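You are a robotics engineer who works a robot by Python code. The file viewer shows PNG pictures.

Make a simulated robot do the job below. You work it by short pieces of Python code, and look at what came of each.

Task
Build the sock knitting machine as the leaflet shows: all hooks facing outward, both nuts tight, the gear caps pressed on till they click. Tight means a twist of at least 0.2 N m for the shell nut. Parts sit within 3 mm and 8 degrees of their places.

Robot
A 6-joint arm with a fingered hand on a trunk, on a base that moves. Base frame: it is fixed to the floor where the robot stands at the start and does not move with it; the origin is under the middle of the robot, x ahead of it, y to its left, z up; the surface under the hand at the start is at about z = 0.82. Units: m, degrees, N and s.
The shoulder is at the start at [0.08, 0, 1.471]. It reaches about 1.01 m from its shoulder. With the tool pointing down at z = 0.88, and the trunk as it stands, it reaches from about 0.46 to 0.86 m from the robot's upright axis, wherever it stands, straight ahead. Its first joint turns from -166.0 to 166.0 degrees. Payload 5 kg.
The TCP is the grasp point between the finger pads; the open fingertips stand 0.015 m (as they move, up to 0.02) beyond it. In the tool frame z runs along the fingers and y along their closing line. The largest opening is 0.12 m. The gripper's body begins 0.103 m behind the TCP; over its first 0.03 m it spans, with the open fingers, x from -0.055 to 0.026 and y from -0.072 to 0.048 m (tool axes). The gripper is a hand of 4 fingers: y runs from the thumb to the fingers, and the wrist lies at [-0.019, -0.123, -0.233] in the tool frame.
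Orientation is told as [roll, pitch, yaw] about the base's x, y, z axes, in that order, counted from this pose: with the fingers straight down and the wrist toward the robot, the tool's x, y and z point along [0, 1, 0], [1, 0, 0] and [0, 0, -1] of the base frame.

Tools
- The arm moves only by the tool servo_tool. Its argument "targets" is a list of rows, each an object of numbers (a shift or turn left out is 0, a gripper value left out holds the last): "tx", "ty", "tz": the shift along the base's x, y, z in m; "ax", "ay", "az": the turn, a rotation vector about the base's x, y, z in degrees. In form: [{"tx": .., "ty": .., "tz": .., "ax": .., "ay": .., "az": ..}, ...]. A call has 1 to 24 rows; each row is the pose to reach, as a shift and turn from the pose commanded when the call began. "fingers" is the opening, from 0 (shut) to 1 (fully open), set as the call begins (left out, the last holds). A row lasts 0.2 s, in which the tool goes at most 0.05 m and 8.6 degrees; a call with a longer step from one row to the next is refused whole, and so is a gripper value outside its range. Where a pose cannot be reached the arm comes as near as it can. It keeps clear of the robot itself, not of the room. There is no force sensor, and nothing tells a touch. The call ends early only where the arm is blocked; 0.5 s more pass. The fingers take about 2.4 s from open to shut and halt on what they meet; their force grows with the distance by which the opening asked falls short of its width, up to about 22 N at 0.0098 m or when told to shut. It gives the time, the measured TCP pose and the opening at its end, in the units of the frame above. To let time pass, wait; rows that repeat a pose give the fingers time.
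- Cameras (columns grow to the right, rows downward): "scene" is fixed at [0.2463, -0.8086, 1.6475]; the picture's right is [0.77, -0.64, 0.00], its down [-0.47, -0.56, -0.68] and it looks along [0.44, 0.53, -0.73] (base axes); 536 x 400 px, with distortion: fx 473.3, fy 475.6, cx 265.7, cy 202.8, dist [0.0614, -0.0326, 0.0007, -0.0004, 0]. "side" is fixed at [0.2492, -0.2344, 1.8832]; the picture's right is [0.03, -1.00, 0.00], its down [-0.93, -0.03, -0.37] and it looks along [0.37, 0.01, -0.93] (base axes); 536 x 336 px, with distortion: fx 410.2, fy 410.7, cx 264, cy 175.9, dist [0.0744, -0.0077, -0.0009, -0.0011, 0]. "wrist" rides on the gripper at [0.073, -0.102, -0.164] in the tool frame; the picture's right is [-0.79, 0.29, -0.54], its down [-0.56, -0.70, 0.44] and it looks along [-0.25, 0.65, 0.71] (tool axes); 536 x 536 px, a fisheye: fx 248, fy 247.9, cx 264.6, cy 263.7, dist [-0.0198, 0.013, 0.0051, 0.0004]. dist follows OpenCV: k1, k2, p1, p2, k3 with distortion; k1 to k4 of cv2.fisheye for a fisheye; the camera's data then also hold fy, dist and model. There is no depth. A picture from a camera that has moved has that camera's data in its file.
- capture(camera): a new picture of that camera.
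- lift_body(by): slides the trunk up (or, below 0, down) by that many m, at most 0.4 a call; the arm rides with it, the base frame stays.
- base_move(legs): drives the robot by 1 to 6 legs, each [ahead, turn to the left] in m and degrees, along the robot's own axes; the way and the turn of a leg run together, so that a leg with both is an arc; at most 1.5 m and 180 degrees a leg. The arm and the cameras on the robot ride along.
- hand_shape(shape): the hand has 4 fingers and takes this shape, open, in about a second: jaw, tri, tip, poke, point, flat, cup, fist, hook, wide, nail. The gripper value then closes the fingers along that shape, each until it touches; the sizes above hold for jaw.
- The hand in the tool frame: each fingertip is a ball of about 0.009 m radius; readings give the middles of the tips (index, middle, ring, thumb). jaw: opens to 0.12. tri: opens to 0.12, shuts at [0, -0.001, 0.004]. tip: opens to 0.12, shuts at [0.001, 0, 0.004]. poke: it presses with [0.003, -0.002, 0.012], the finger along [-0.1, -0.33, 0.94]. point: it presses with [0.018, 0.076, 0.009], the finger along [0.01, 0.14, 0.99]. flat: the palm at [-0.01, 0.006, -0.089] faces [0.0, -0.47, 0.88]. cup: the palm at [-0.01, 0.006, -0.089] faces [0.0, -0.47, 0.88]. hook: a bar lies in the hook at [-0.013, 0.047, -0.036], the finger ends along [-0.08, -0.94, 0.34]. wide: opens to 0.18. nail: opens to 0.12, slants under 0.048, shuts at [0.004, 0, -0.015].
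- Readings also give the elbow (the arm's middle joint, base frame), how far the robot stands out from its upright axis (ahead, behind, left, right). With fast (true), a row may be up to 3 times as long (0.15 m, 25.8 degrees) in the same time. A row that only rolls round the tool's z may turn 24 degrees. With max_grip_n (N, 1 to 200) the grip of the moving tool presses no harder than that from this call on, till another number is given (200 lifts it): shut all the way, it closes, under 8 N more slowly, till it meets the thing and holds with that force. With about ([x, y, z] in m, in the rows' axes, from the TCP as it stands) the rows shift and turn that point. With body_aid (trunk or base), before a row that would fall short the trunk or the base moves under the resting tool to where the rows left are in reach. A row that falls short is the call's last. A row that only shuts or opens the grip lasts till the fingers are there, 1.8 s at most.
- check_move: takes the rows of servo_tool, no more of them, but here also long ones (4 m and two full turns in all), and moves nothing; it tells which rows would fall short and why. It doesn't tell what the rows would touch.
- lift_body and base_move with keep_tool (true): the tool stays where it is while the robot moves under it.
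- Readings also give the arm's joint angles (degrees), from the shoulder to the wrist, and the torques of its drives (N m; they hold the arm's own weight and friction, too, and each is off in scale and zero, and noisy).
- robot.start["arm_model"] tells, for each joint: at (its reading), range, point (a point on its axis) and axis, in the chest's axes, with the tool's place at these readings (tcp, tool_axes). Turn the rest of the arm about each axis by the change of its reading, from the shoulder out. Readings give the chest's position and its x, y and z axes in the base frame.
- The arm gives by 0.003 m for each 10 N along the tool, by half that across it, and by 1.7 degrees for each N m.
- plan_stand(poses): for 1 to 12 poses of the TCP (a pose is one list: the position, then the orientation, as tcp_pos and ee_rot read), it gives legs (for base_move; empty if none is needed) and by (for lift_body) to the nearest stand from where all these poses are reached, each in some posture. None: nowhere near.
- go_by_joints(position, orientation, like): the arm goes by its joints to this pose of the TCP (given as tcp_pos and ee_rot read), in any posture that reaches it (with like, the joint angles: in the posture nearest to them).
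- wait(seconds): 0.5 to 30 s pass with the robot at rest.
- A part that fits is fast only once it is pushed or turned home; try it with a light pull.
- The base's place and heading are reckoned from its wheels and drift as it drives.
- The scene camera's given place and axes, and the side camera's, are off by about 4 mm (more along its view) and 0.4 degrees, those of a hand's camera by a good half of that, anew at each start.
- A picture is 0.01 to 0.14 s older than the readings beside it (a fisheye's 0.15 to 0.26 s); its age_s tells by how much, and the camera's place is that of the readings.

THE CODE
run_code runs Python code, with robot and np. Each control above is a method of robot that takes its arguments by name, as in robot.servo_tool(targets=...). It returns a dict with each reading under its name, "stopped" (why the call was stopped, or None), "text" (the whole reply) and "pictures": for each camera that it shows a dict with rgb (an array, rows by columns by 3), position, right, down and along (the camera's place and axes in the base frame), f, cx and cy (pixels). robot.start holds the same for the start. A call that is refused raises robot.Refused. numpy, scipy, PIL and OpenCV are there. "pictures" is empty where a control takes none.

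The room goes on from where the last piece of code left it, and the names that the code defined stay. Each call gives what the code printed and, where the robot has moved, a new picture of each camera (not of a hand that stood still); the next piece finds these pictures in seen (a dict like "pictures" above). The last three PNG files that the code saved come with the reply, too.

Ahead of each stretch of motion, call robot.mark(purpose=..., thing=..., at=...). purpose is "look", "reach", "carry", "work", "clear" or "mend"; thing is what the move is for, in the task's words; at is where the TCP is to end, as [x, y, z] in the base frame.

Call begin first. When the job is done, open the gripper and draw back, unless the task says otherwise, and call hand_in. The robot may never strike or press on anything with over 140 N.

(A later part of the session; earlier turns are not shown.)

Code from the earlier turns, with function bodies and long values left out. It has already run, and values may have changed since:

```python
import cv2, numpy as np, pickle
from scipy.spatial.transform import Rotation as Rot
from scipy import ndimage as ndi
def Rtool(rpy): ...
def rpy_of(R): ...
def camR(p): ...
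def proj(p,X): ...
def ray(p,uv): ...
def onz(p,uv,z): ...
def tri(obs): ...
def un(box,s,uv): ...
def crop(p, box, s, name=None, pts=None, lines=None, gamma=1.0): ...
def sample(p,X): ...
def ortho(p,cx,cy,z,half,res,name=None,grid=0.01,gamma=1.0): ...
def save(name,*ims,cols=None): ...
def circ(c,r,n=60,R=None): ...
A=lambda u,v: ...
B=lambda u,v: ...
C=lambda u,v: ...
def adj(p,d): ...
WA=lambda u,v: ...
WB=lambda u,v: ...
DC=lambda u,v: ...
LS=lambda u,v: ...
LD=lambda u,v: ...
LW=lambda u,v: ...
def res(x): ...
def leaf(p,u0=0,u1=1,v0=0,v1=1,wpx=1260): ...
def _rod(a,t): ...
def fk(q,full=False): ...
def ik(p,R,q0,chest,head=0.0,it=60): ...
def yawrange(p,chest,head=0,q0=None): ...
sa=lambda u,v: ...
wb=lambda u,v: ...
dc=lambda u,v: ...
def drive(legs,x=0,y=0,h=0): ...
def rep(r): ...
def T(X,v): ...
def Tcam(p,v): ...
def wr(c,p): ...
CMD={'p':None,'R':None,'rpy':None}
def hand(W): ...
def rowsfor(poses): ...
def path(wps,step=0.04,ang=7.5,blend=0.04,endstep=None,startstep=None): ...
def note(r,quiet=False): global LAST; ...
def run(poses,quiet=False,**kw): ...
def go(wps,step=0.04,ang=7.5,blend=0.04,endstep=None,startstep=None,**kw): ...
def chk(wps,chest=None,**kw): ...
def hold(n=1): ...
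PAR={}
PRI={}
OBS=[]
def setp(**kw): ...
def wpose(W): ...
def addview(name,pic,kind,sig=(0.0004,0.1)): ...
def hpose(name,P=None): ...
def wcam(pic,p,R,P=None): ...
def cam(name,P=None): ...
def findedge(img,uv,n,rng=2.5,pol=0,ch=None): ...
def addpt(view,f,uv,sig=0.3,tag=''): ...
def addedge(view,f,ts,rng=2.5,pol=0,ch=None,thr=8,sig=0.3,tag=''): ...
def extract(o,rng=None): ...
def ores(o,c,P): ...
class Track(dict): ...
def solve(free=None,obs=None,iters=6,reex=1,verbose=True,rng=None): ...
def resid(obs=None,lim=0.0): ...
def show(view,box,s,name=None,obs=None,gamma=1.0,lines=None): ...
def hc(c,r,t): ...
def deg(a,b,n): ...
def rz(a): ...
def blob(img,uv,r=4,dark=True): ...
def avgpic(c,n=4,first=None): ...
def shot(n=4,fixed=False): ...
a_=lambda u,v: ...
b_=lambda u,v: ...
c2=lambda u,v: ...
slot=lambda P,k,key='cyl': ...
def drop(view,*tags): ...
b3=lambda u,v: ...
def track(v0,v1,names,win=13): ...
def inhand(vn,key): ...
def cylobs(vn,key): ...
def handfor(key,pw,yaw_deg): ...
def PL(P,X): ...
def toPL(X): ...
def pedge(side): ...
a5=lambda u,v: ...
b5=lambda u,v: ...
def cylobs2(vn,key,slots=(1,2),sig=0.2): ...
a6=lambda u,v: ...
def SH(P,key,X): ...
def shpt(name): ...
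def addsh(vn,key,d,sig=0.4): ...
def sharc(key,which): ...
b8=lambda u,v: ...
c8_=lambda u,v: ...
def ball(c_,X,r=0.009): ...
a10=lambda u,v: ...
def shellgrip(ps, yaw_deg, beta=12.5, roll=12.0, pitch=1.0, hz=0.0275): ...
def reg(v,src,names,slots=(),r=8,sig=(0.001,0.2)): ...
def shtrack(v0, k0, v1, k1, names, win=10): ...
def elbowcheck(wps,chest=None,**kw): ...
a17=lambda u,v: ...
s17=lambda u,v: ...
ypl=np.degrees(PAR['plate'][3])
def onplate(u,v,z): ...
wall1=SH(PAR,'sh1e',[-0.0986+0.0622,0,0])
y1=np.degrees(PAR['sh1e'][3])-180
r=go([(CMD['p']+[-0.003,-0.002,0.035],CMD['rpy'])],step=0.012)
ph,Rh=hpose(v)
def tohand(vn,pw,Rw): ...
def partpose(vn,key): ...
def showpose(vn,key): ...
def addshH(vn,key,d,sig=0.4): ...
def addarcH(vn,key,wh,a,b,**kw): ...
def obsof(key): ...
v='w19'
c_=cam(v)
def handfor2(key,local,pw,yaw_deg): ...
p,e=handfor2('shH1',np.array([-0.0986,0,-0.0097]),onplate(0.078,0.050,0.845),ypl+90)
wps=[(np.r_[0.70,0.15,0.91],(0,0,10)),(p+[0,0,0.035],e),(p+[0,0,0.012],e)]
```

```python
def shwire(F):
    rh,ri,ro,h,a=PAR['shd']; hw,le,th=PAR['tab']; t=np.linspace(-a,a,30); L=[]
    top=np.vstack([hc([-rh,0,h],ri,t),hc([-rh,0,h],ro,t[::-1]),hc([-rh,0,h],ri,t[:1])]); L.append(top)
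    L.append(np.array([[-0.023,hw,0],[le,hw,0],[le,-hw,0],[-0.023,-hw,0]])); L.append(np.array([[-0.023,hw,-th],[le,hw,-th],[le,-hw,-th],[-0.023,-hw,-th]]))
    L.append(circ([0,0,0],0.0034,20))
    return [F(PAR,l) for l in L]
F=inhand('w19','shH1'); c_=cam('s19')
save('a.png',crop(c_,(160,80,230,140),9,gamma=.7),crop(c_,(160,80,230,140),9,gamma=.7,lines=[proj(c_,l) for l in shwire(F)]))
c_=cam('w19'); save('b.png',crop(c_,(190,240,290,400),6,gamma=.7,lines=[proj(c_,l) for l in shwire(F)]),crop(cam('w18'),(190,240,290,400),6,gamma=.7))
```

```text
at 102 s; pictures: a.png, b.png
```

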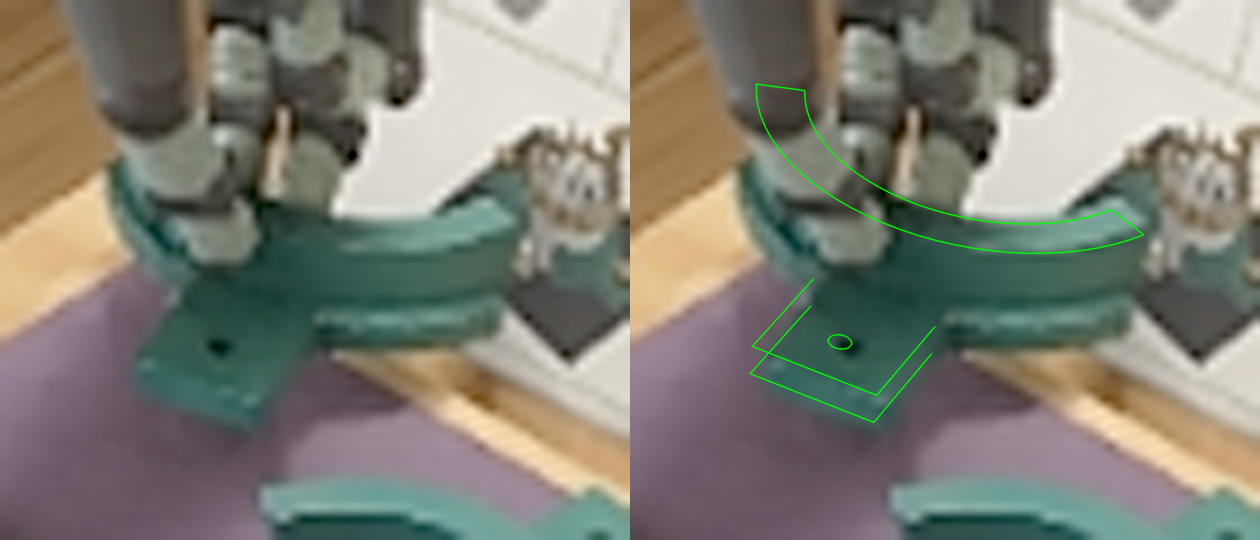

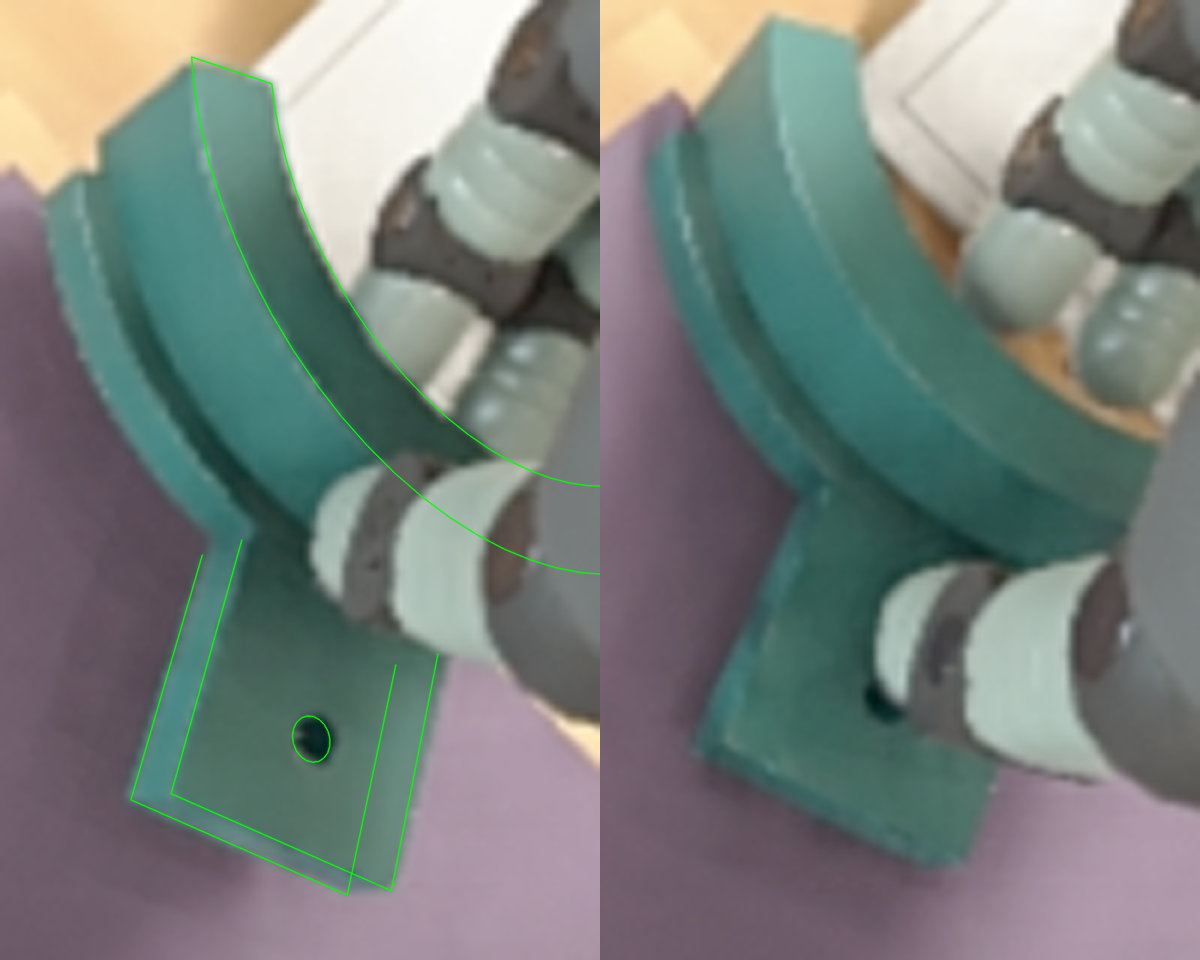

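```python
def handfor3(key,local,pw,e):
    v_=PAR[key]; Rl=Rot.from_rotvec(v_[3:]).as_matrix()@np.diag([1,-1,-1.]); R=Rtool(e)
    return np.asarray(pw)-R@(v_[:3]+Rl@local)
loc=np.array([-0.0986+0.06,0,-0.0097]); 
for e in ((-9.7,-6,-79),(-7,-5,-79),(-5,-4,-79)):
    p=handfor3('shH1',loc,onplate(0.080,0.110,0.845),e)
    wps=[(np.r_[0.70,0.15,0.912],(-2,-1,8)),(p+[0,0,0.035],e),(p+[0,0,0.015],e)]
    print(e,p)
    if chk(wps+[(p,e)],blend=[0.04,0.012,0.001]): break
r=go(wps,blend=[0.04,0.012]); print(r['fingertips'])
v=shot(4,True); c_=cam(v); F=inhand(v,'shH1')
crop(c_,(170,220,350,430),5,'a.png',gamma=.7,lines=[proj(c_,l) for l in shwire(F)])
```

```text
(-9.7, -6, -79) [0.578  0.152  0.8797]
rows 17 max ik err 0.0262 qmin [ -35.   26.    0.    2.  -41. -103.    4.] qmax [-14.  63.   0.  71.  -3. -55. 130.] max dq 21.7
(-7, -5, -79) [0.5765 0.1511 0.8801]
rows 17 max ik err 0.0134 qmin [ -35.   26.    0.    2.  -40. -107.    4.] qmax [-14.  62.   0.  71.  -3. -55. 132.] max dq 25.8
(-5, -4, -79) [0.5754 0.1503 0.8803]
rows 17 max ik err 0.0018 qmin [ -35.   26.    0.   10.  -40. -109.    4.] qmax [-14.  55.   0.  71.  -3. -55. 131.] max dq 15.2
t 106.0 stop None tcp [0.5745, 0.1504, 0.8958] [-4.9, -4.3, -79.0] err mm [-0.9  0.1  0.5] w 0.0105 q [-35.3, 49.0, 0.0, 25.2, -29.9, -103.3, 126.2] tq [0.39, 31.3, -0.32, 8.61, -0.86, -1.22, 0.09] chest z 1.4869
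  TEXT: ["joints allow a turn about the tool's z of: [0.0, -210.0]"]
[[0.0113, 0.0141, 0.0037], [-0.0109, 0.0138, 0.0042], [-0.0333, -0.0057, -0.0776], [-0.0001, -0.0136, 0.0035]]
w20 hand-tcp mm [ 1.6 -1.6 -0.7] rot [ -4.96  -4.19 -78.98] [ -4.9  -4.3 -79. ]
at 106 s; pictures: scene, wrist, side, a.png
```

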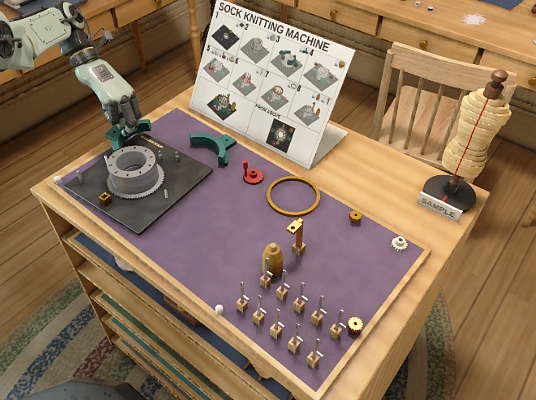

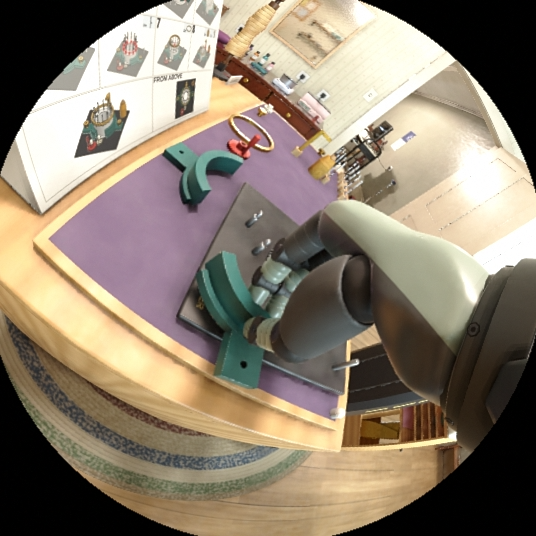

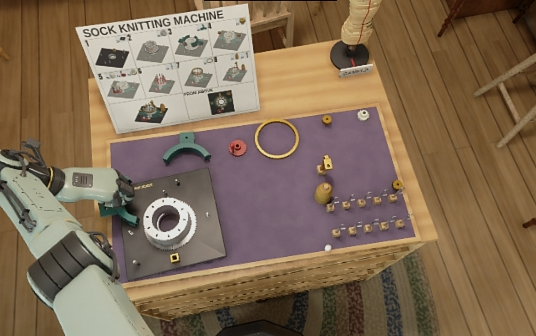

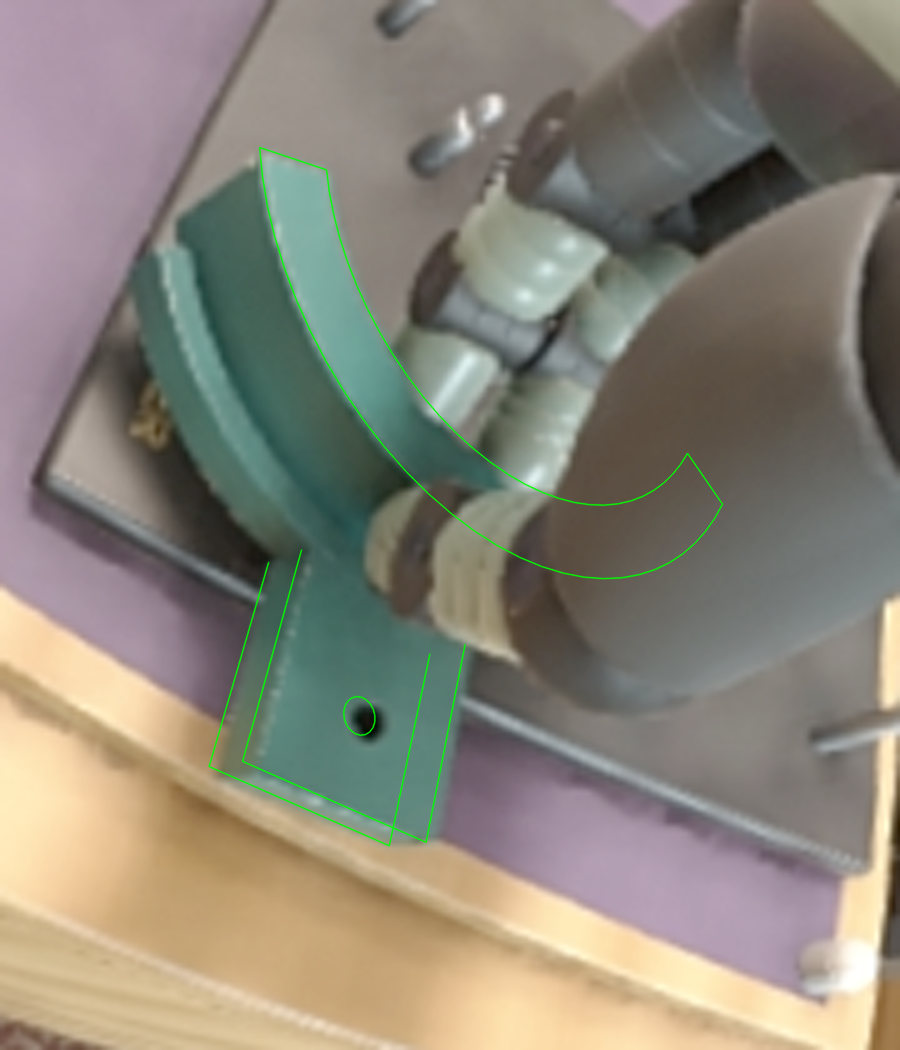

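```python
v='w20'; c_=cam(v)
for k,uv in dict(pin1=a17(490,108),bpin=None).items():
    if uv is not None: print(proj(c_,PAR[k]),uv); addpt(v,k,uv,0.5)
reg(v,'w18',[]); track('w5',v,['sh2hole']); solve(['v_'+v]); c_=cam(v)
setp(shH2=PAR['shH1'])
addshH(v,'shH2',dict(hole=blob(c_['rgb'],a17(367,723),6),tR=a17(256,775),tL=a17(438,842),oR=a17(263,152),iR=a17(325,172)))
solve(['shH2'],verbose=False); addarcH(v,'shH2',1,-60,-20); addarcH(v,'shH2',2,-60,-20); solve(['shH2']); resid(obsof('shH2'),0.3); p_,R_=showpose(v,'shH2')
F=inhand(v,'shH2'); pts=np.array([[-0.0986+0.076,0,-0.0097],[-0.0986+0.0425,0.0654,-0.0097],[-0.0986+0.0425,-0.0654,-0.0097],[-0.0986+0.06,0,-0.0097],[0,0,-0.0097]])
print('ring mid, ends, com, hole (plate u,v; z)',np.c_[toPL(F(PAR,pts))[:,:2],F(PAR,pts)[:,2]]*1e3)
print('plate edge',toPL(onz(c_,[a17(45,480),a17(240,585),a17(480,698),a17(860,858)],0.845))*1e3)
crop(cam('d20'),(85,165,200,270),9,'a.png',lines=[proj(cam('d20'),l) for l in shwire(F)],gamma=.7)
```

```text
[269.8669 240.6857] [267.6 241.2]
v_w20 [-0.8 -0.8  1.2 -1.8 -0.2 -1.3] +- [0.6 0.9 0.8 3.4 3.5 3.3]
  w20 pin1 2 rms 0.51 med 0.29 [ 0.7 -0.1]
fit-cmd [-1.3 -1.   1.5] [ 0.06 -0.35 -0.06]
v_w20 [-0.7 -0.6  0.3  0.4  3.5  0.1] +- [0.6 0.8 0.7 3.2 2.9 2.8]
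shH2 [   -9.2   -36.7    23.4  -110.7   199.8 -1696.9] +- [ 0.3  0.3  0.5 11.6 11.2  8.1]
  w20 shH2oR 2 rms 0.58 med -0.25 [-0.8  0.3]
  w20 shH2iR 2 rms 0.36 med 0.25 [ 0.5 -0. ]
  w20 shH2arc1 20 rms 0.63 med 0.02 
shH2 world [0.5565 0.1817 0.8708] yaw 108.60 up [-0.0994 -0.0146  0.9949]
ring mid, ends, com, hole (plate u,v; z) [[ 77.3401 125.1617 861.5579]
 [ 14.3888  87.7165 855.6931]
 [144.3003  95.7378 868.6272]
 [ 78.2974 109.193  861.8455]
 [ 75.9878 147.7176 861.1516]]
plate edge [[ 136.7732  124.4241    3.2814]
 [  94.3663  123.6534    3.2814]
 [  34.6743  122.1211    3.2814]
 [-104.2708  121.635     3.2814]]
at 106 s; pictures: a.png
```

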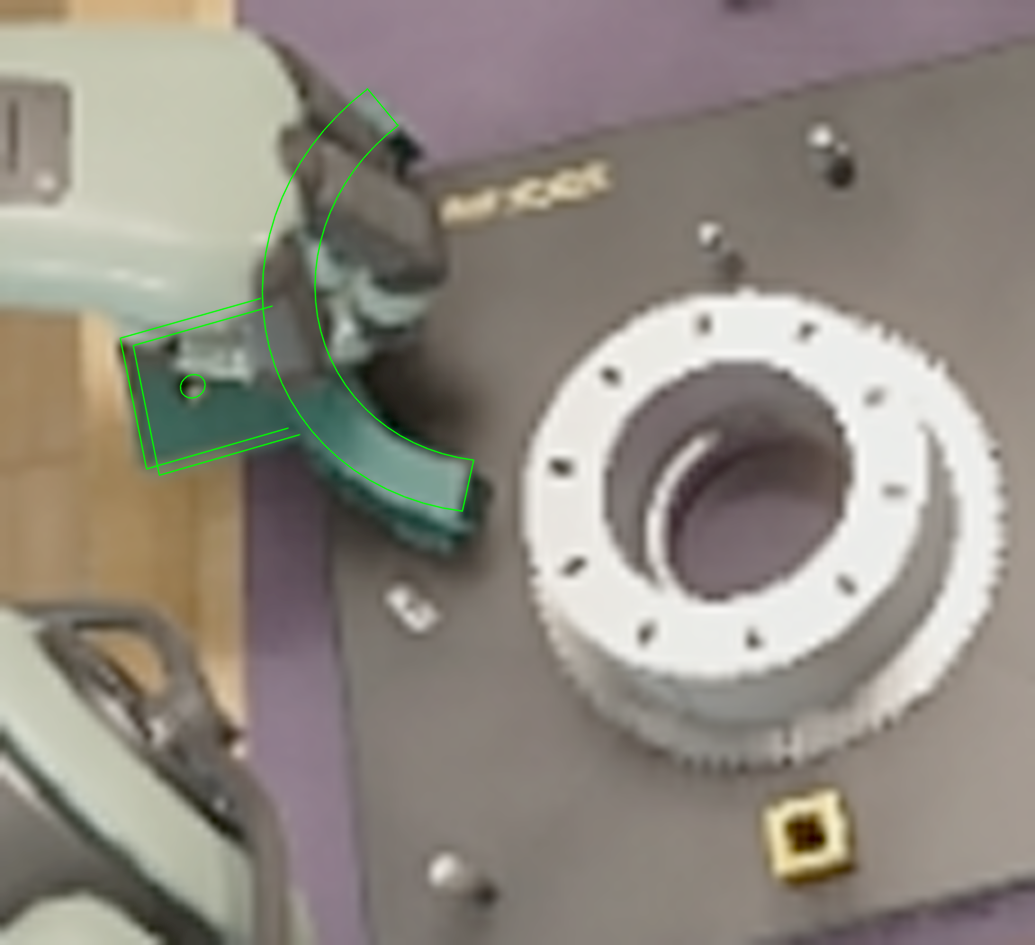

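```python
r=go([(CMD['p']+rz(PAR['plate'][3])@[-0.002,0.0,-0.004],CMD['rpy']+[0,0,-2])],step=0.004)
CMD['p']=CMD['p']+[0,0,-0.012]
r=note(robot.lift_body(by=-0.012))
r=run(hold(2),fingers=0.28); print(r['fingertips'])
v=shot(4,True); c_=cam(v)
crop(c_,(170,220,350,430),5,'a.png',gamma=.7)
```

```text
t 107.1 stop None tcp [0.5743, 0.1507, 0.892] [-4.7, -4.3, -81.0] err mm [0.9 0.9 0.7] w 0.0105 q [-35.1, 52.3, 0.0, 17.6, -28.6, -100.4, 129.9] tq [0.36, 31.8, -0.24, 7.76, -0.76, -1.18, 0.12] chest z 1.4869
  TEXT: ["joints allow a turn about the tool's z of: [0.0, -220.0]"]
t 107.9 stop None tcp [0.5733, 0.1485, 0.8823] [-5.1, -4.3, -81.1] err mm [-0.1 -1.3  3. ] w 0.0104 q [-35.0, 52.2, 0.0, 18.2, -28.6, -100.9, 129.5] tq [-0.09, 30.38, -0.29, 6.64, -0.29, -0.65, 0.17] chest z 1.4765
t 109.4 stop None tcp [0.5725, 0.1487, 0.881] [-4.9, -4.2, -81.0] err mm [-0.9 -1.1  1.7] w 0.035 q [-35.1, 52.0, 0.0, 18.2, -28.6, -100.7, 129.7] tq [0.37, 31.13, -0.3, 7.34, -0.64, -0.94, 0.04] chest z 1.4765
  TEXT: ["joints allow a turn about the tool's z of: [0.0, -220.0]"]
[[0.0116, 0.0267, 0.0051], [-0.011, 0.0246, 0.0043], [-0.0328, -0.0083, -0.066], [-0.0006, -0.0272, 0.003]]
w21 hand-tcp mm [ 1.3 -0.3  0. ] rot [ -4.96  -4.13 -81.02] [ -4.9  -4.2 -81. ]
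at 109 s; pictures: scene, wrist, side, a.png
```

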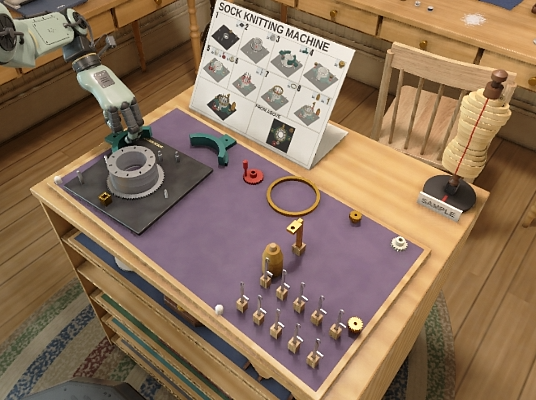

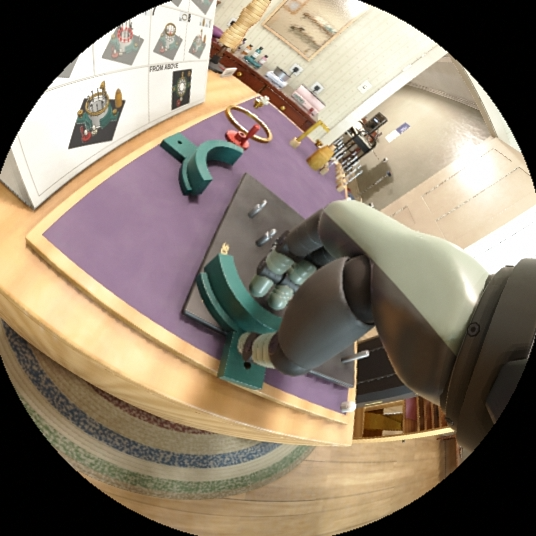

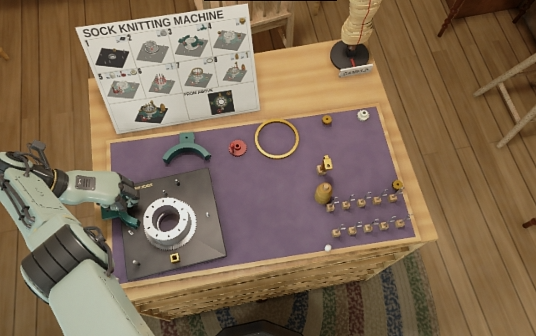

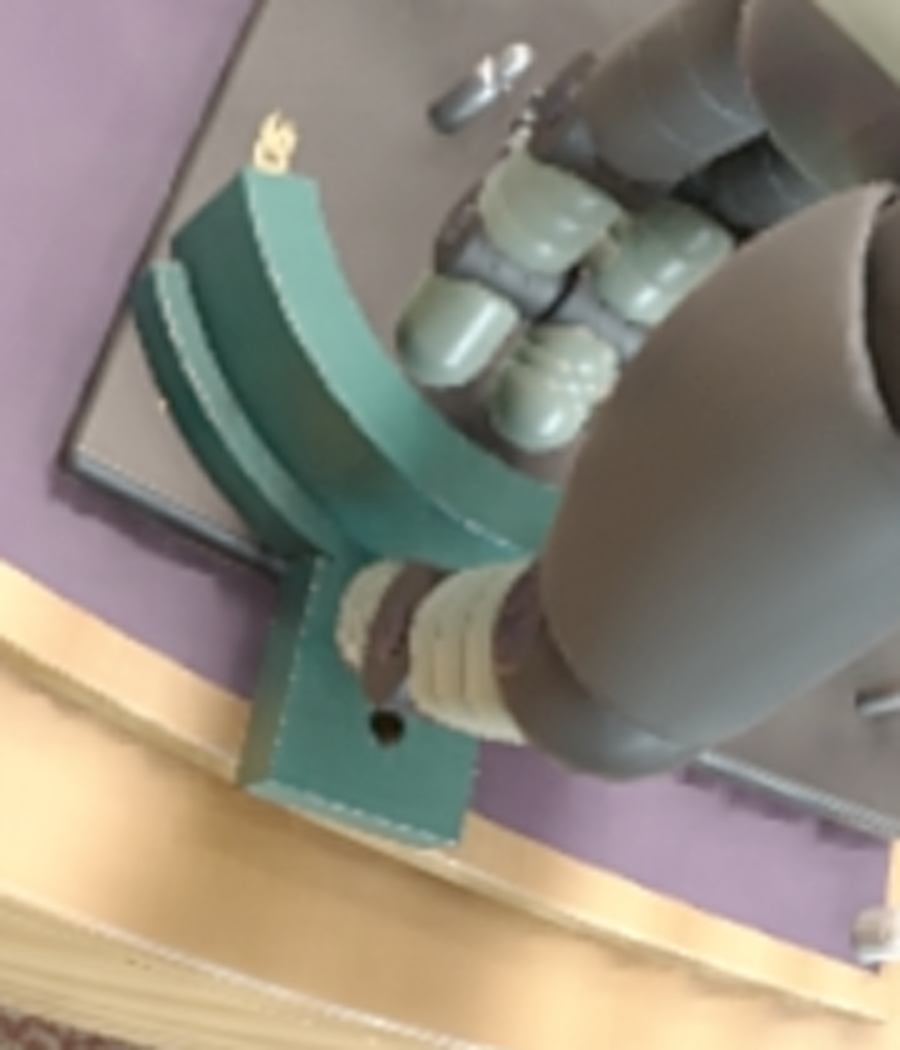

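```python
v='w21'; reg(v,'w20',['sh2hole','pin1','pin2']); c_=cam(v)
setp(sh1f=[0.5555,0.18,0.8545,np.radians(107),0,0]); PRI['sh1f']=(PAR['sh1f'].copy(),np.array([.05,.05,.001,.5,.004,.004]))
addsh(v,'sh1f',dict(hole=blob(c_['rgb'],a17(387,727),6),tR=a17(268,783),tL=a17(460,843),oR=a17(246,169),iR=a17(316,179)))
solve(['sh1f']); resid(obsof('sh1f'),0.3); print(toPL(PAR['sh1f'][:3])*1e3, np.degrees(PAR['sh1f'][3]))
g=SH(PAR,'sh1f',[-0.0035,0,0]); y1=np.degrees(PAR['sh1f'][3])-90
wps=[(np.r_[CMD['p'][:2],0.925],(-3,-2,-75)),(np.r_[g[:2],0.925],(0,0,y1-10)),(np.r_[g[:2],0.885],(0,0,y1))]
robot.mark(purpose='reach',thing='left shell (its tab)',at=[g[0],g[1],0.853])
if chk(wps,blend=[0.012,0.015]):
    r=go(wps,blend=[0.012,0.015],fingers=0.47); v=shot(4,True)
    c_=cam(v); crop(c_,(170,220,350,430),5,'a.png',gamma=.7,lines=[proj(c_,l) for l in shwire(lambda P,X:SH(P,'sh1f',X))])
```

```text
v_w21 [-0.3  0.7 -1.   1.5 -1.3 -1. ] +- [0.4 0.7 0.6 3.2 2.5 2.6]
fit-cmd [-1.  -0.4  0.6] [ 0.16 -0.09 -0.07]
sh1f [ 553.3  181.   855.7 1851.3   -1.5    1.4] +- [0.3 0.4 0.5 4.6 3.9 3.9]
  w21 sh1ftR 2 rms 0.67 med -0.47 [ 0.  -0.9]
  w21 sh1fiR 2 rms 0.68 med 0.50 [0. 1.]
[ 71.8001 148.0077  13.9718] 106.07257351708428
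rows 16 max ik err 0.0 qmin [ -39.   11.    0.   37.  -39. -113.   30.] qmax [-32.  44.   0.  94. -18. -69. 123.] max dq 14.5
t 113.3 stop None tcp [0.5546, 0.1777, 0.8861] [0.0, -0.1, 16.1] err mm [0.3 0.  1.1] w 0.0558 q [-31.7, 11.3, 0.0, 91.2, -17.8, -69.7, 29.6] tq [0.53, 18.45, -0.18, 11.23, -0.28, 0.95, 0.03] chest z 1.4765
  TEXT: ["joints allow a turn about the tool's z of: [110.0, -140.0]"]
w22 hand-tcp mm [-0.7  0.6  0.6] rot [-0.09  0.01 16.16] [ 0.  -0.1 16.1]
at 113 s; pictures: scene, wrist, side, a.png
```

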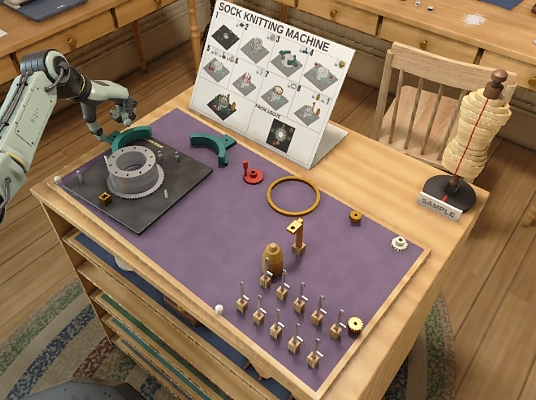

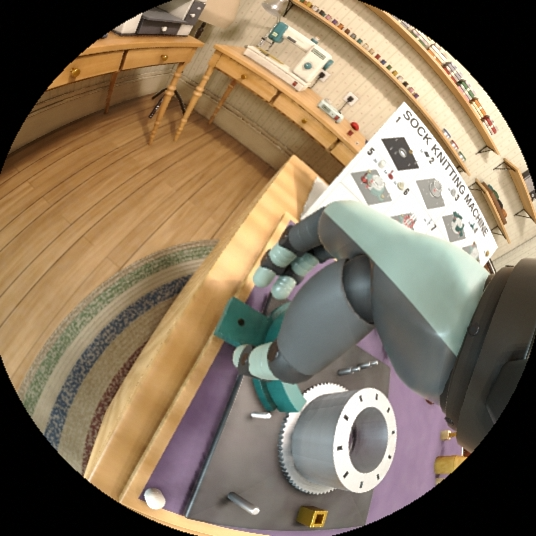

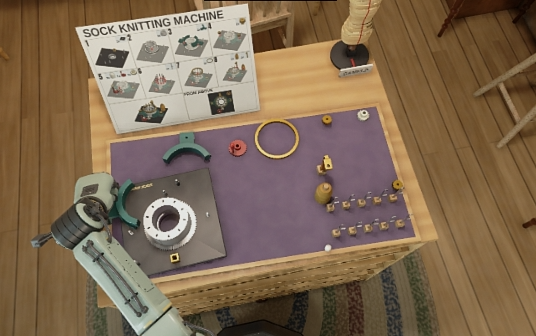

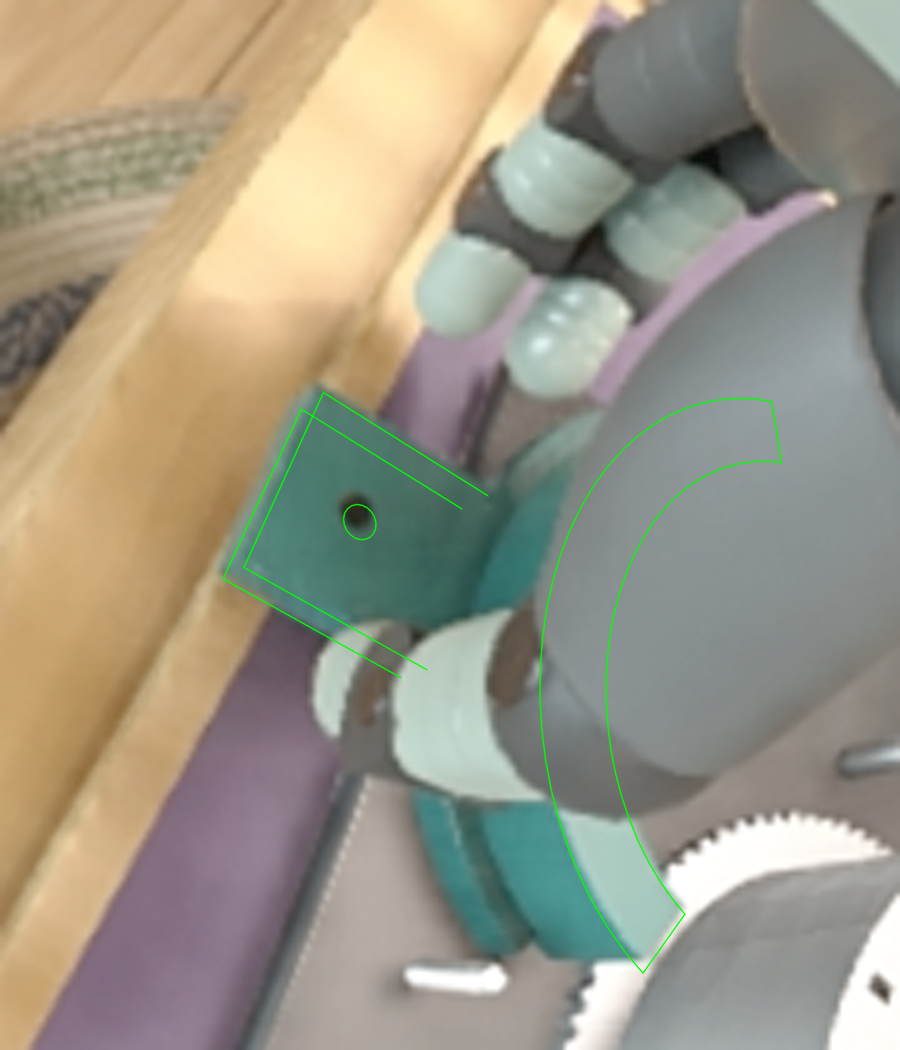

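```python
v='w22'; reg(v,'w6',['sock','bpin'],range(10),r=4.5); c_=cam(v)
addedge(v,lambda P,t:hc(P['cylP'],P['cyld'][1],t),deg(0,350,40),tag='bore',rng=2)
setp(sh1g=PAR['sh1f']); PRI['sh1g']=PRI['sh1f']
addsh(v,'sh1f',dict(hole=blob(c_['rgb'],a17(356,511),5.5),tR=a17(320,384),oL=a17(638,962),iL=a17(680,906)))
solve(verbose=('mount','cylP','plate','sh1f','stud','v_w2'))
resid([o for o in OBS if o['view'] in('w22','w21','w20')],0.4)
ims=[]
for vn in ('w5','w6','w7','w8','w9','w16','w22','w0'):
    c_=cam(vn); X=PAR['studL']; uv=proj(c_,X-[0,0,0.012]).round().astype(int); box=(uv[0]-15,uv[1]-15,uv[0]+15,uv[1]+15)
    ims.append(crop(c_,box,10,lines=[proj(c_,np.array([X,np.r_[X[:2],0.8455]]))],pts=[proj(c_,X)]))
save('a.png',*ims,cols=4)
```

```text
v_w22 [-0.2 -0.4  0.8  1.3 -1.8 -6.5] +- [0.3 0.3 0.4 2.4 2.3 1.8]
  w22 bpin 2 rms 0.51 med -0.39 [-0.7 -0.1]
  w22 slot8 2 rms 1.40 med -1.28 [-1.8 -0.7]
  w22 slot9 2 rms 1.89 med -1.38 [-2.7 -0.1]
fit-cmd [-0.  -0.3  2. ] [ 0.   -0.16 -0.31]
cylP [ 522.2   19.3  904.7 -366.1] +- [0.3 0.3 0.6 1.9]
mount [ 1.5  0.4 -0.9  2.4 -1.  -1. ] +- [0.4 0.4 0.6 1.4 1.4 1.3]
plate [522.5  19.5 841.3 264.3] +- [0.3 0.3 0.9 1.9]
sh1f [ 553.8  182.   855.8 1845.7   -1.5    1.3] +- [0.5 0.5 0.6 4.2 3.9 3.6]
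studL [496.9 114.8 868.6] +- [0.4 0.4 0.6]
studR [548.  -76.2 869. ] +- [0.6 0.6 1.3]
v_w2 [ 0.7 -1.3 -0.3  5.1  2.3 -1. ] +- [0.5 0.5 0.5 2.  2.  1.7]
v_w20 [-0.4 -0.6  0.5  0.1  2.8  0.5] +- [0.7 0.8 0.8 3.3 2.9 2.9]
v_w21 [ 0.1  0.8 -1.1 -0.5 -1.9 -1.5] +- [0.6 0.6 0.5 2.9 2.7 2.3]
v_w22 [-0.1 -0.2  0.4  0.2 -2.  -5.1] +- [0.5 0.5 0.5 2.3 2.3 2. ]
  w20 pin1 2 rms 1.17 med 0.43 [ 1.5 -0.7]
  w20 shH2oR 2 rms 0.58 med -0.28 [-0.8  0.2]
  w20 shH2arc1 20 rms 0.63 med 0.04 
  w21 sh1ftR 2 rms 0.70 med -0.50 [-0. -1.]
  w21 sh1fiR 2 rms 0.67 med 0.49 [0. 1.]
  w22 slot8 2 rms 1.44 med -1.29 [-1.9 -0.6]
  w22 slot9 2 rms 1.95 med -1.41 [-2.8 -0.1]
at 113 s; pictures: a.png
```

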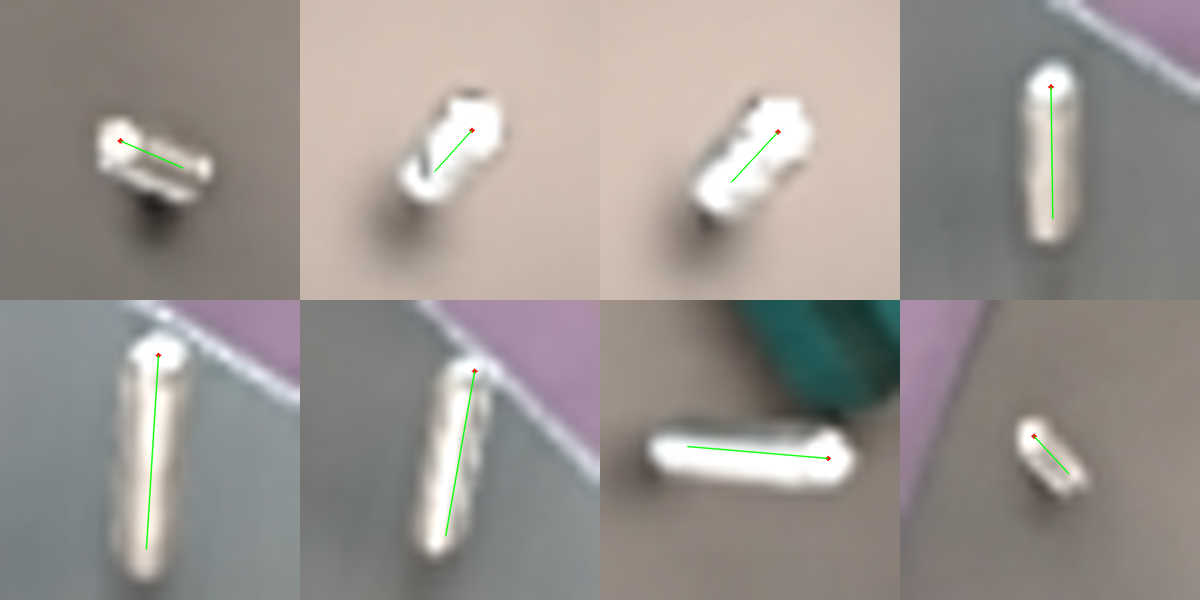

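```python
drop('w22','slot8','slot9'); drop('w20','pin1')
g=SH(PAR,'sh1f',[-0.0035,0,0]); y1=np.degrees(PAR['sh1f'][3])-90
ph,Rh=hpose('w22'); off=ph-CMD['p']; print(off); off[2]=0.001
r=go([(np.r_[g[:2],0.87]-off,(0,0,y1)),(np.r_[g[:2],0.8545]-off,(0,0,y1))],step=0.01,endstep=0.003,blend=0.003); 
v=shot(2)
r=run(hold(5),fingers=0.0); print(r['fingertips'])
robot.mark(purpose='carry',thing='left shell',at=[0.498,0.111,0.856])
r=go([(CMD['p']+[0,0,0.012],CMD['rpy'])],step=0.006); print(r['fingertips'])
v=shot(4,True); c_=cam(v)
save('a.png',crop(cam('w23'),(200,240,340,430),4,gamma=.7),crop(c_,(200,240,340,430),4,gamma=.7))
```

```text
[ 0.0001 -0.      0.0016]
t 114.6 stop None tcp [0.554, 0.178, 0.8544] [-0.1, 0.1, 15.6] err mm [-0.6 -0.6  0.9] w 0.0558 q [-31.8, 11.2, 0.0, 85.8, -18.8, -65.0, 32.0] tq [0.26, 18.77, -0.19, 11.33, -0.35, 1.1, 0.09] chest z 1.4765
  TEXT: ["joints allow a turn about the tool's z of: [100.0, -130.0]"]
w23 hand-tcp mm [ 0.7 -0.8 -0.6] rot [-0.2   0.19 15.64] [-0.1  0.1 15.6]
t 116.8 stop None tcp [0.5541, 0.1779, 0.8547] [-0.1, 0.0, 15.5] err mm [-0.5 -0.7  1.2] w 0.0338 q [-31.8, 11.2, 0.0, 85.9, -18.8, -65.0, 32.1] tq [0.11, 18.76, -0.11, 10.73, -0.28, 0.91, 0.06] chest z 1.4765
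  TEXT: ["joints allow a turn about the tool's z of: [100.0, -130.0]"]
[[0.0105, 0.0243, 0.0044], [-0.0105, 0.0259, 0.0041], [-0.0333, -0.0073, -0.0763], [0.0, -0.0281, 0.0029]]
t 117.9 stop None tcp [0.5548, 0.1791, 0.8665] [0.0, 0.0, 15.5] err mm [0.2 0.5 1. ] w 0.0335 q [-31.8, 11.2, 0.0, 87.9, -18.4, -66.8, 31.4] tq [0.28, 20.64, -0.24, 12.07, -0.32, 1.2, 0.04] chest z 1.4765
  TEXT: ["joints allow a turn about the tool's z of: [100.0, -130.0]"]
[[0.0105, 0.0243, 0.0044], [-0.0106, 0.0257, 0.0051], [-0.0329, -0.0048, -0.0767], [-0.0012, -0.0282, 0.0026]]
w24 hand-tcp mm [-0.9 -0.5 -0.2] rot [ 0.08  0.25 15.54] [ 0.   0.  15.5]
at 118 s; pictures: scene, wrist, side, a.png
```

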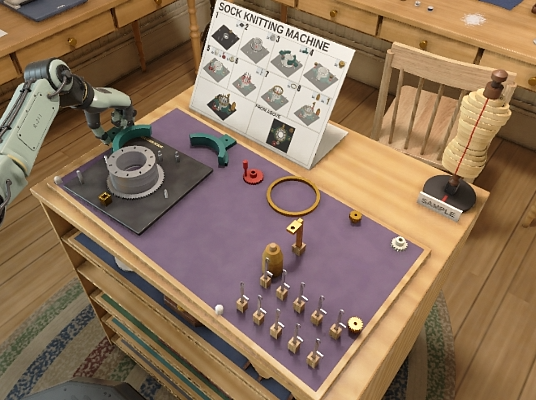

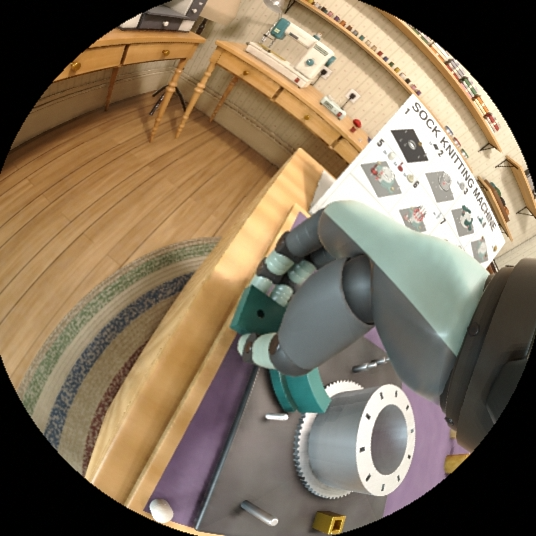

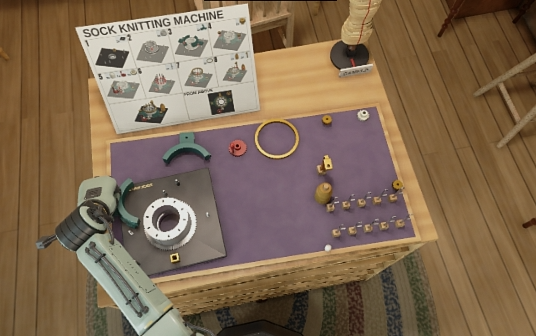

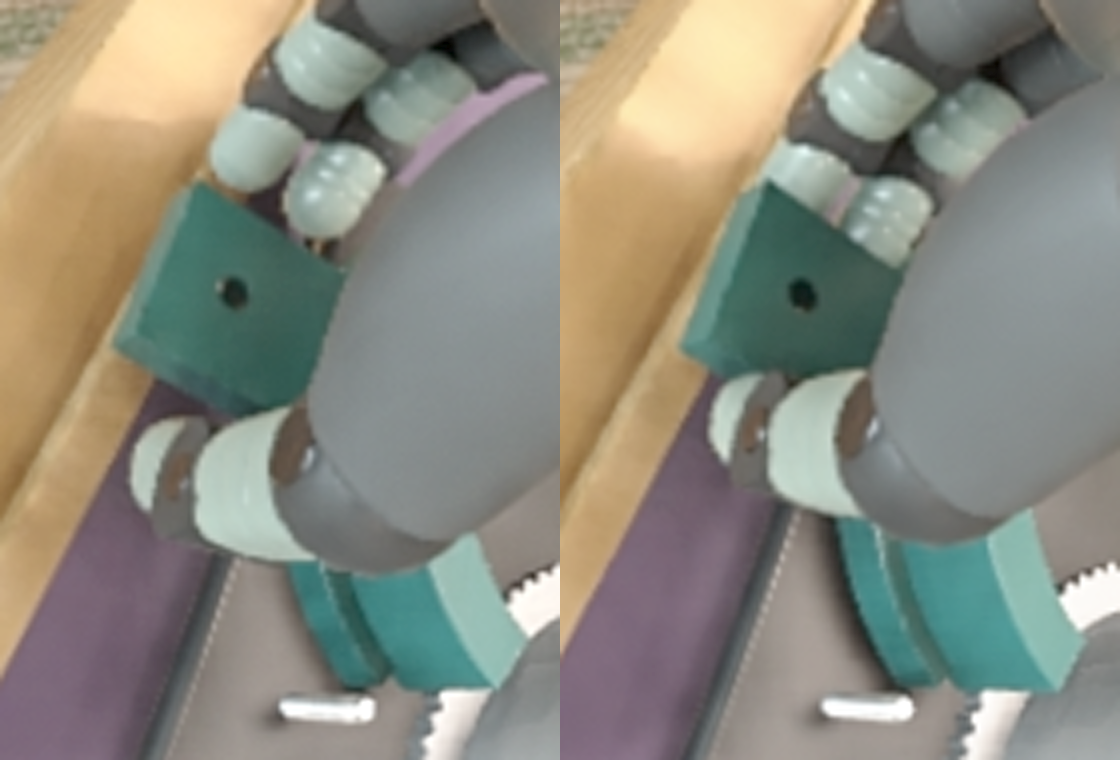

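```python
def autoslots(v,key='cylP',ks=range(10),thr=25):
    c_=cam(v); n=0
    for k in ks:
        X=slot(PAR,k,key); uv0=proj(c_,X); rr=max(3.0,0.0046*c_['f']/np.linalg.norm(X-c_['position']))
        if np.hypot(*(uv0-267.5))>260 or uv0.min()<10 or uv0.max()>525: continue
        try: uv=blob(c_['rgb'],uv0,rr)
        except Exception: continue
        g_=c_['rgb'].astype(float).mean(2); x0,y0=np.round(uv).astype(int); t=np.linspace(0,6.28,24)
        ringv=ndi.map_coordinates(g_,[uv[1]+rr*np.sin(t),uv[0]+rr*np.cos(t)],order=1)
        if np.linalg.norm(uv-uv0)<3 and np.percentile(ringv,15)-g_[y0,x0]>thr and ringv.std()<22:
            addpt(v,(lambda k:lambda P:slot(P,k,key))(k),uv,0.3,'slot%d'%k); n+=1
    return n
for v,src in (('w23','w22'),('w24','w23')):
    print(autoslots(v)); reg(v,src,['sock','bpin']); 
a24=lambda u,v:un((200,240),4,(u-560,v)); a23=lambda u,v:un((200,240),4,(u,v)); v='w24'; c_=cam(v)
addsh('w23','sh1f',dict(hole=blob(cam('w23')['rgb'],a23(234,293),6),tR=a23(203,181),oL=a23(492,688))); solve(['sh1f'])
setp(shH3=tohand('w23',PAR['sh1f'][:3],rz(PAR['sh1f'][3])))
addshH(v,'shH3',dict(hole=blob(c_['rgb'],a24(803,295),6),tR=a24(768,182),bL=a24(682,350),oL=a24(1062,690),iL=a24(1084,637)))
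solve(['shH3']); addarcH(v,'shH3',2,42,63); solve(['shH3']); resid(obsof('shH3'),0.3); p_,R_=showpose(v,'shH3')
F=inhand(v,'shH3'); print(F(PAR,np.array([[-0.0986+0.0425,0.0654,-0.0097],[-0.0986+0.0425,-0.0654,-0.0097]])))
c2_=cam('s24')
save('a.png',crop(c_,(200,240,340,430),4,gamma=.7,lines=[proj(c_,l) for l in shwire(F)]),crop(c2_,(95,105,175,170),8,gamma=.7,lines=[proj(c2_,l) for l in shwire(F)]))
```

```text
7
v_w23 [ 0.5  0.   1.9 -0.8  0.9  0.5] +- [0.3 0.3 0.4 2.2 2.2 2. ]
fit-cmd [ 0.1 -0.8 -9.3] [-0.18  0.21 -0.1 ]
8
v_w24 [ 0.1 -0.6 -2.4  2.2 -0.1  0.3] +- [0.3 0.3 0.4 2.2 2.1 1.9]
fit-cmd [ 0.2 -0.2 -1.4] [ 0.16  0.08 -0.22]
sh1f [ 553.8  181.9  855.8 1846.1   -1.4    1.3] +- [0.1 0.2 0.2 3.4 3.7 3.2]
shH3 [  3.3  -1.5  -2.6  87.4 160.8 -24.6] +- [ 0.5  0.7  1.1 24.  27.7 11.2]
shH3 [  2.6  -0.2  -0.9  14.6  86.4 -23. ] +- [ 0.4  0.5  0.9 16.4 16.3 12. ]
  w24 shH3hole 2 rms 0.61 med 0.48 [0.1 0.9]
  w24 shH3oL 2 rms 1.07 med -0.75 [-1.5  0. ]
shH3 world [0.5538 0.1808 0.865 ] yaw 106.81 up [ 0.0402 -0.0811  0.9959]
[[0.507  0.1091 0.8513]
 [0.6322 0.1471 0.8494]]
at 118 s; pictures: a.png
```

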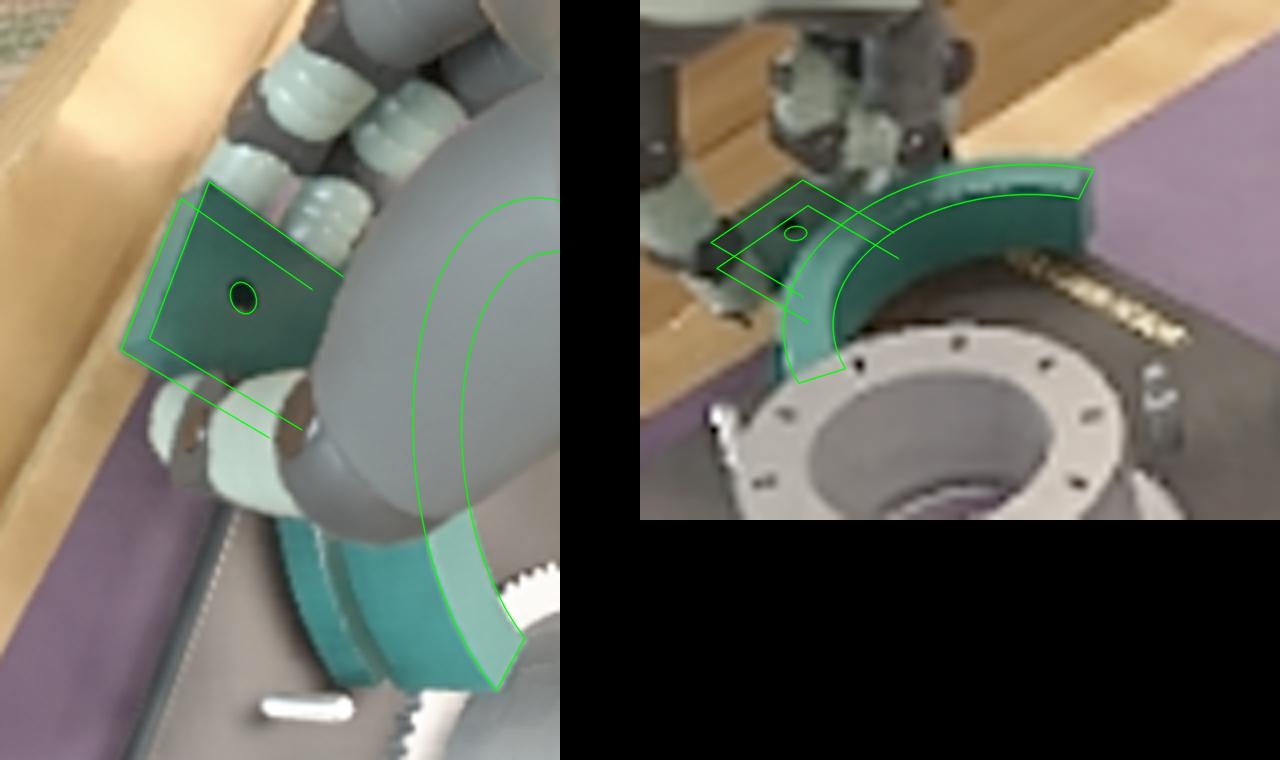

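```python
r=note(robot.wait(seconds=0.5))
v=shot(4,True); print(autoslots(v)); reg(v,'w24',['sock','bpin','studL'])
def shtrackH(v0,k0,v1,k1,names,win=10):
    c0,c1=cam(v0),cam(v1); F=inhand(v0,k0); g0=cv2.cvtColor(c0['rgb'],cv2.COLOR_RGB2GRAY); g1=cv2.cvtColor(c1['rgb'],cv2.COLOR_RGB2GRAY)
    for o in obsof(k0):
        if o['kind']=='pt' and o['view']==v0 and o['tag'][len(k0):] in names:
            p1,st,er=cv2.calcOpticalFlowPyrLK(g0,g1,np.array([o['uv']],np.float32),None,winSize=(11,11),maxLevel=1); print(o['tag'],(p1[0]-o['uv']).round(2))
            addshH(v1,k1,{o['tag'][len(k0):]:p1[0]})
setp(shH4=PAR['shH3']); shtrackH('w24','shH3',v,'shH4',['hole','tR','bL','oL','iL'])
solve(['shH4'],verbose=False); addarcH(v,'shH4',2,42,63); solve(['shH4']); resid(obsof('shH4'),0.3); p_,R_=showpose(v,'shH4')
```

```text
t 118.4 stop None tcp [0.5549, 0.1791, 0.8663] [0.0, 0.0, 15.6] err mm [0.3 0.5 0.8] w 0.0335 q [-31.8, 11.2, 0.0, 87.9, -18.4, -66.8, 31.3] tq [0.23, 20.77, 0.03, 12.1, -0.41, 1.28, 0.07] chest z 1.4765
w25 hand-tcp mm [-1.  -0.4 -0.3] rot [ 0.08  0.27 15.55] [ 0.   0.  15.6]
8
v_w25 [ 0.2 -0.6 -0.1  1.3 -0.9  0.1] +- [0.2 0.3 0.4 2.2 2.1 1.7]
fit-cmd [ 0.3 -0.2  0.6] [ 0.1   0.06 -0.17]
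shH3hole [-0.03  0.09]
shH3tR [ 0.1  -0.02]
shH3bL [-0.18 -1.01]
shH3oL [-0.35  0.09]
shH3iL [-0.42 -0.29]
shH4 [ 2.5  0.4 -0.3 33.3 88.3 -5.4] +- [ 0.4  0.5  0.9 16.2 16.4 12.3]
  w25 shH4oL 2 rms 1.14 med -0.88 [-1.6 -0.1]
  w25 shH4iL 2 rms 0.35 med 0.25 [0.  0.5]
shH4 world [0.5546 0.1809 0.8664] yaw 105.80 up [ 0.0574 -0.0772  0.9954]
at 118 s; pictures: scene, wrist, side
```

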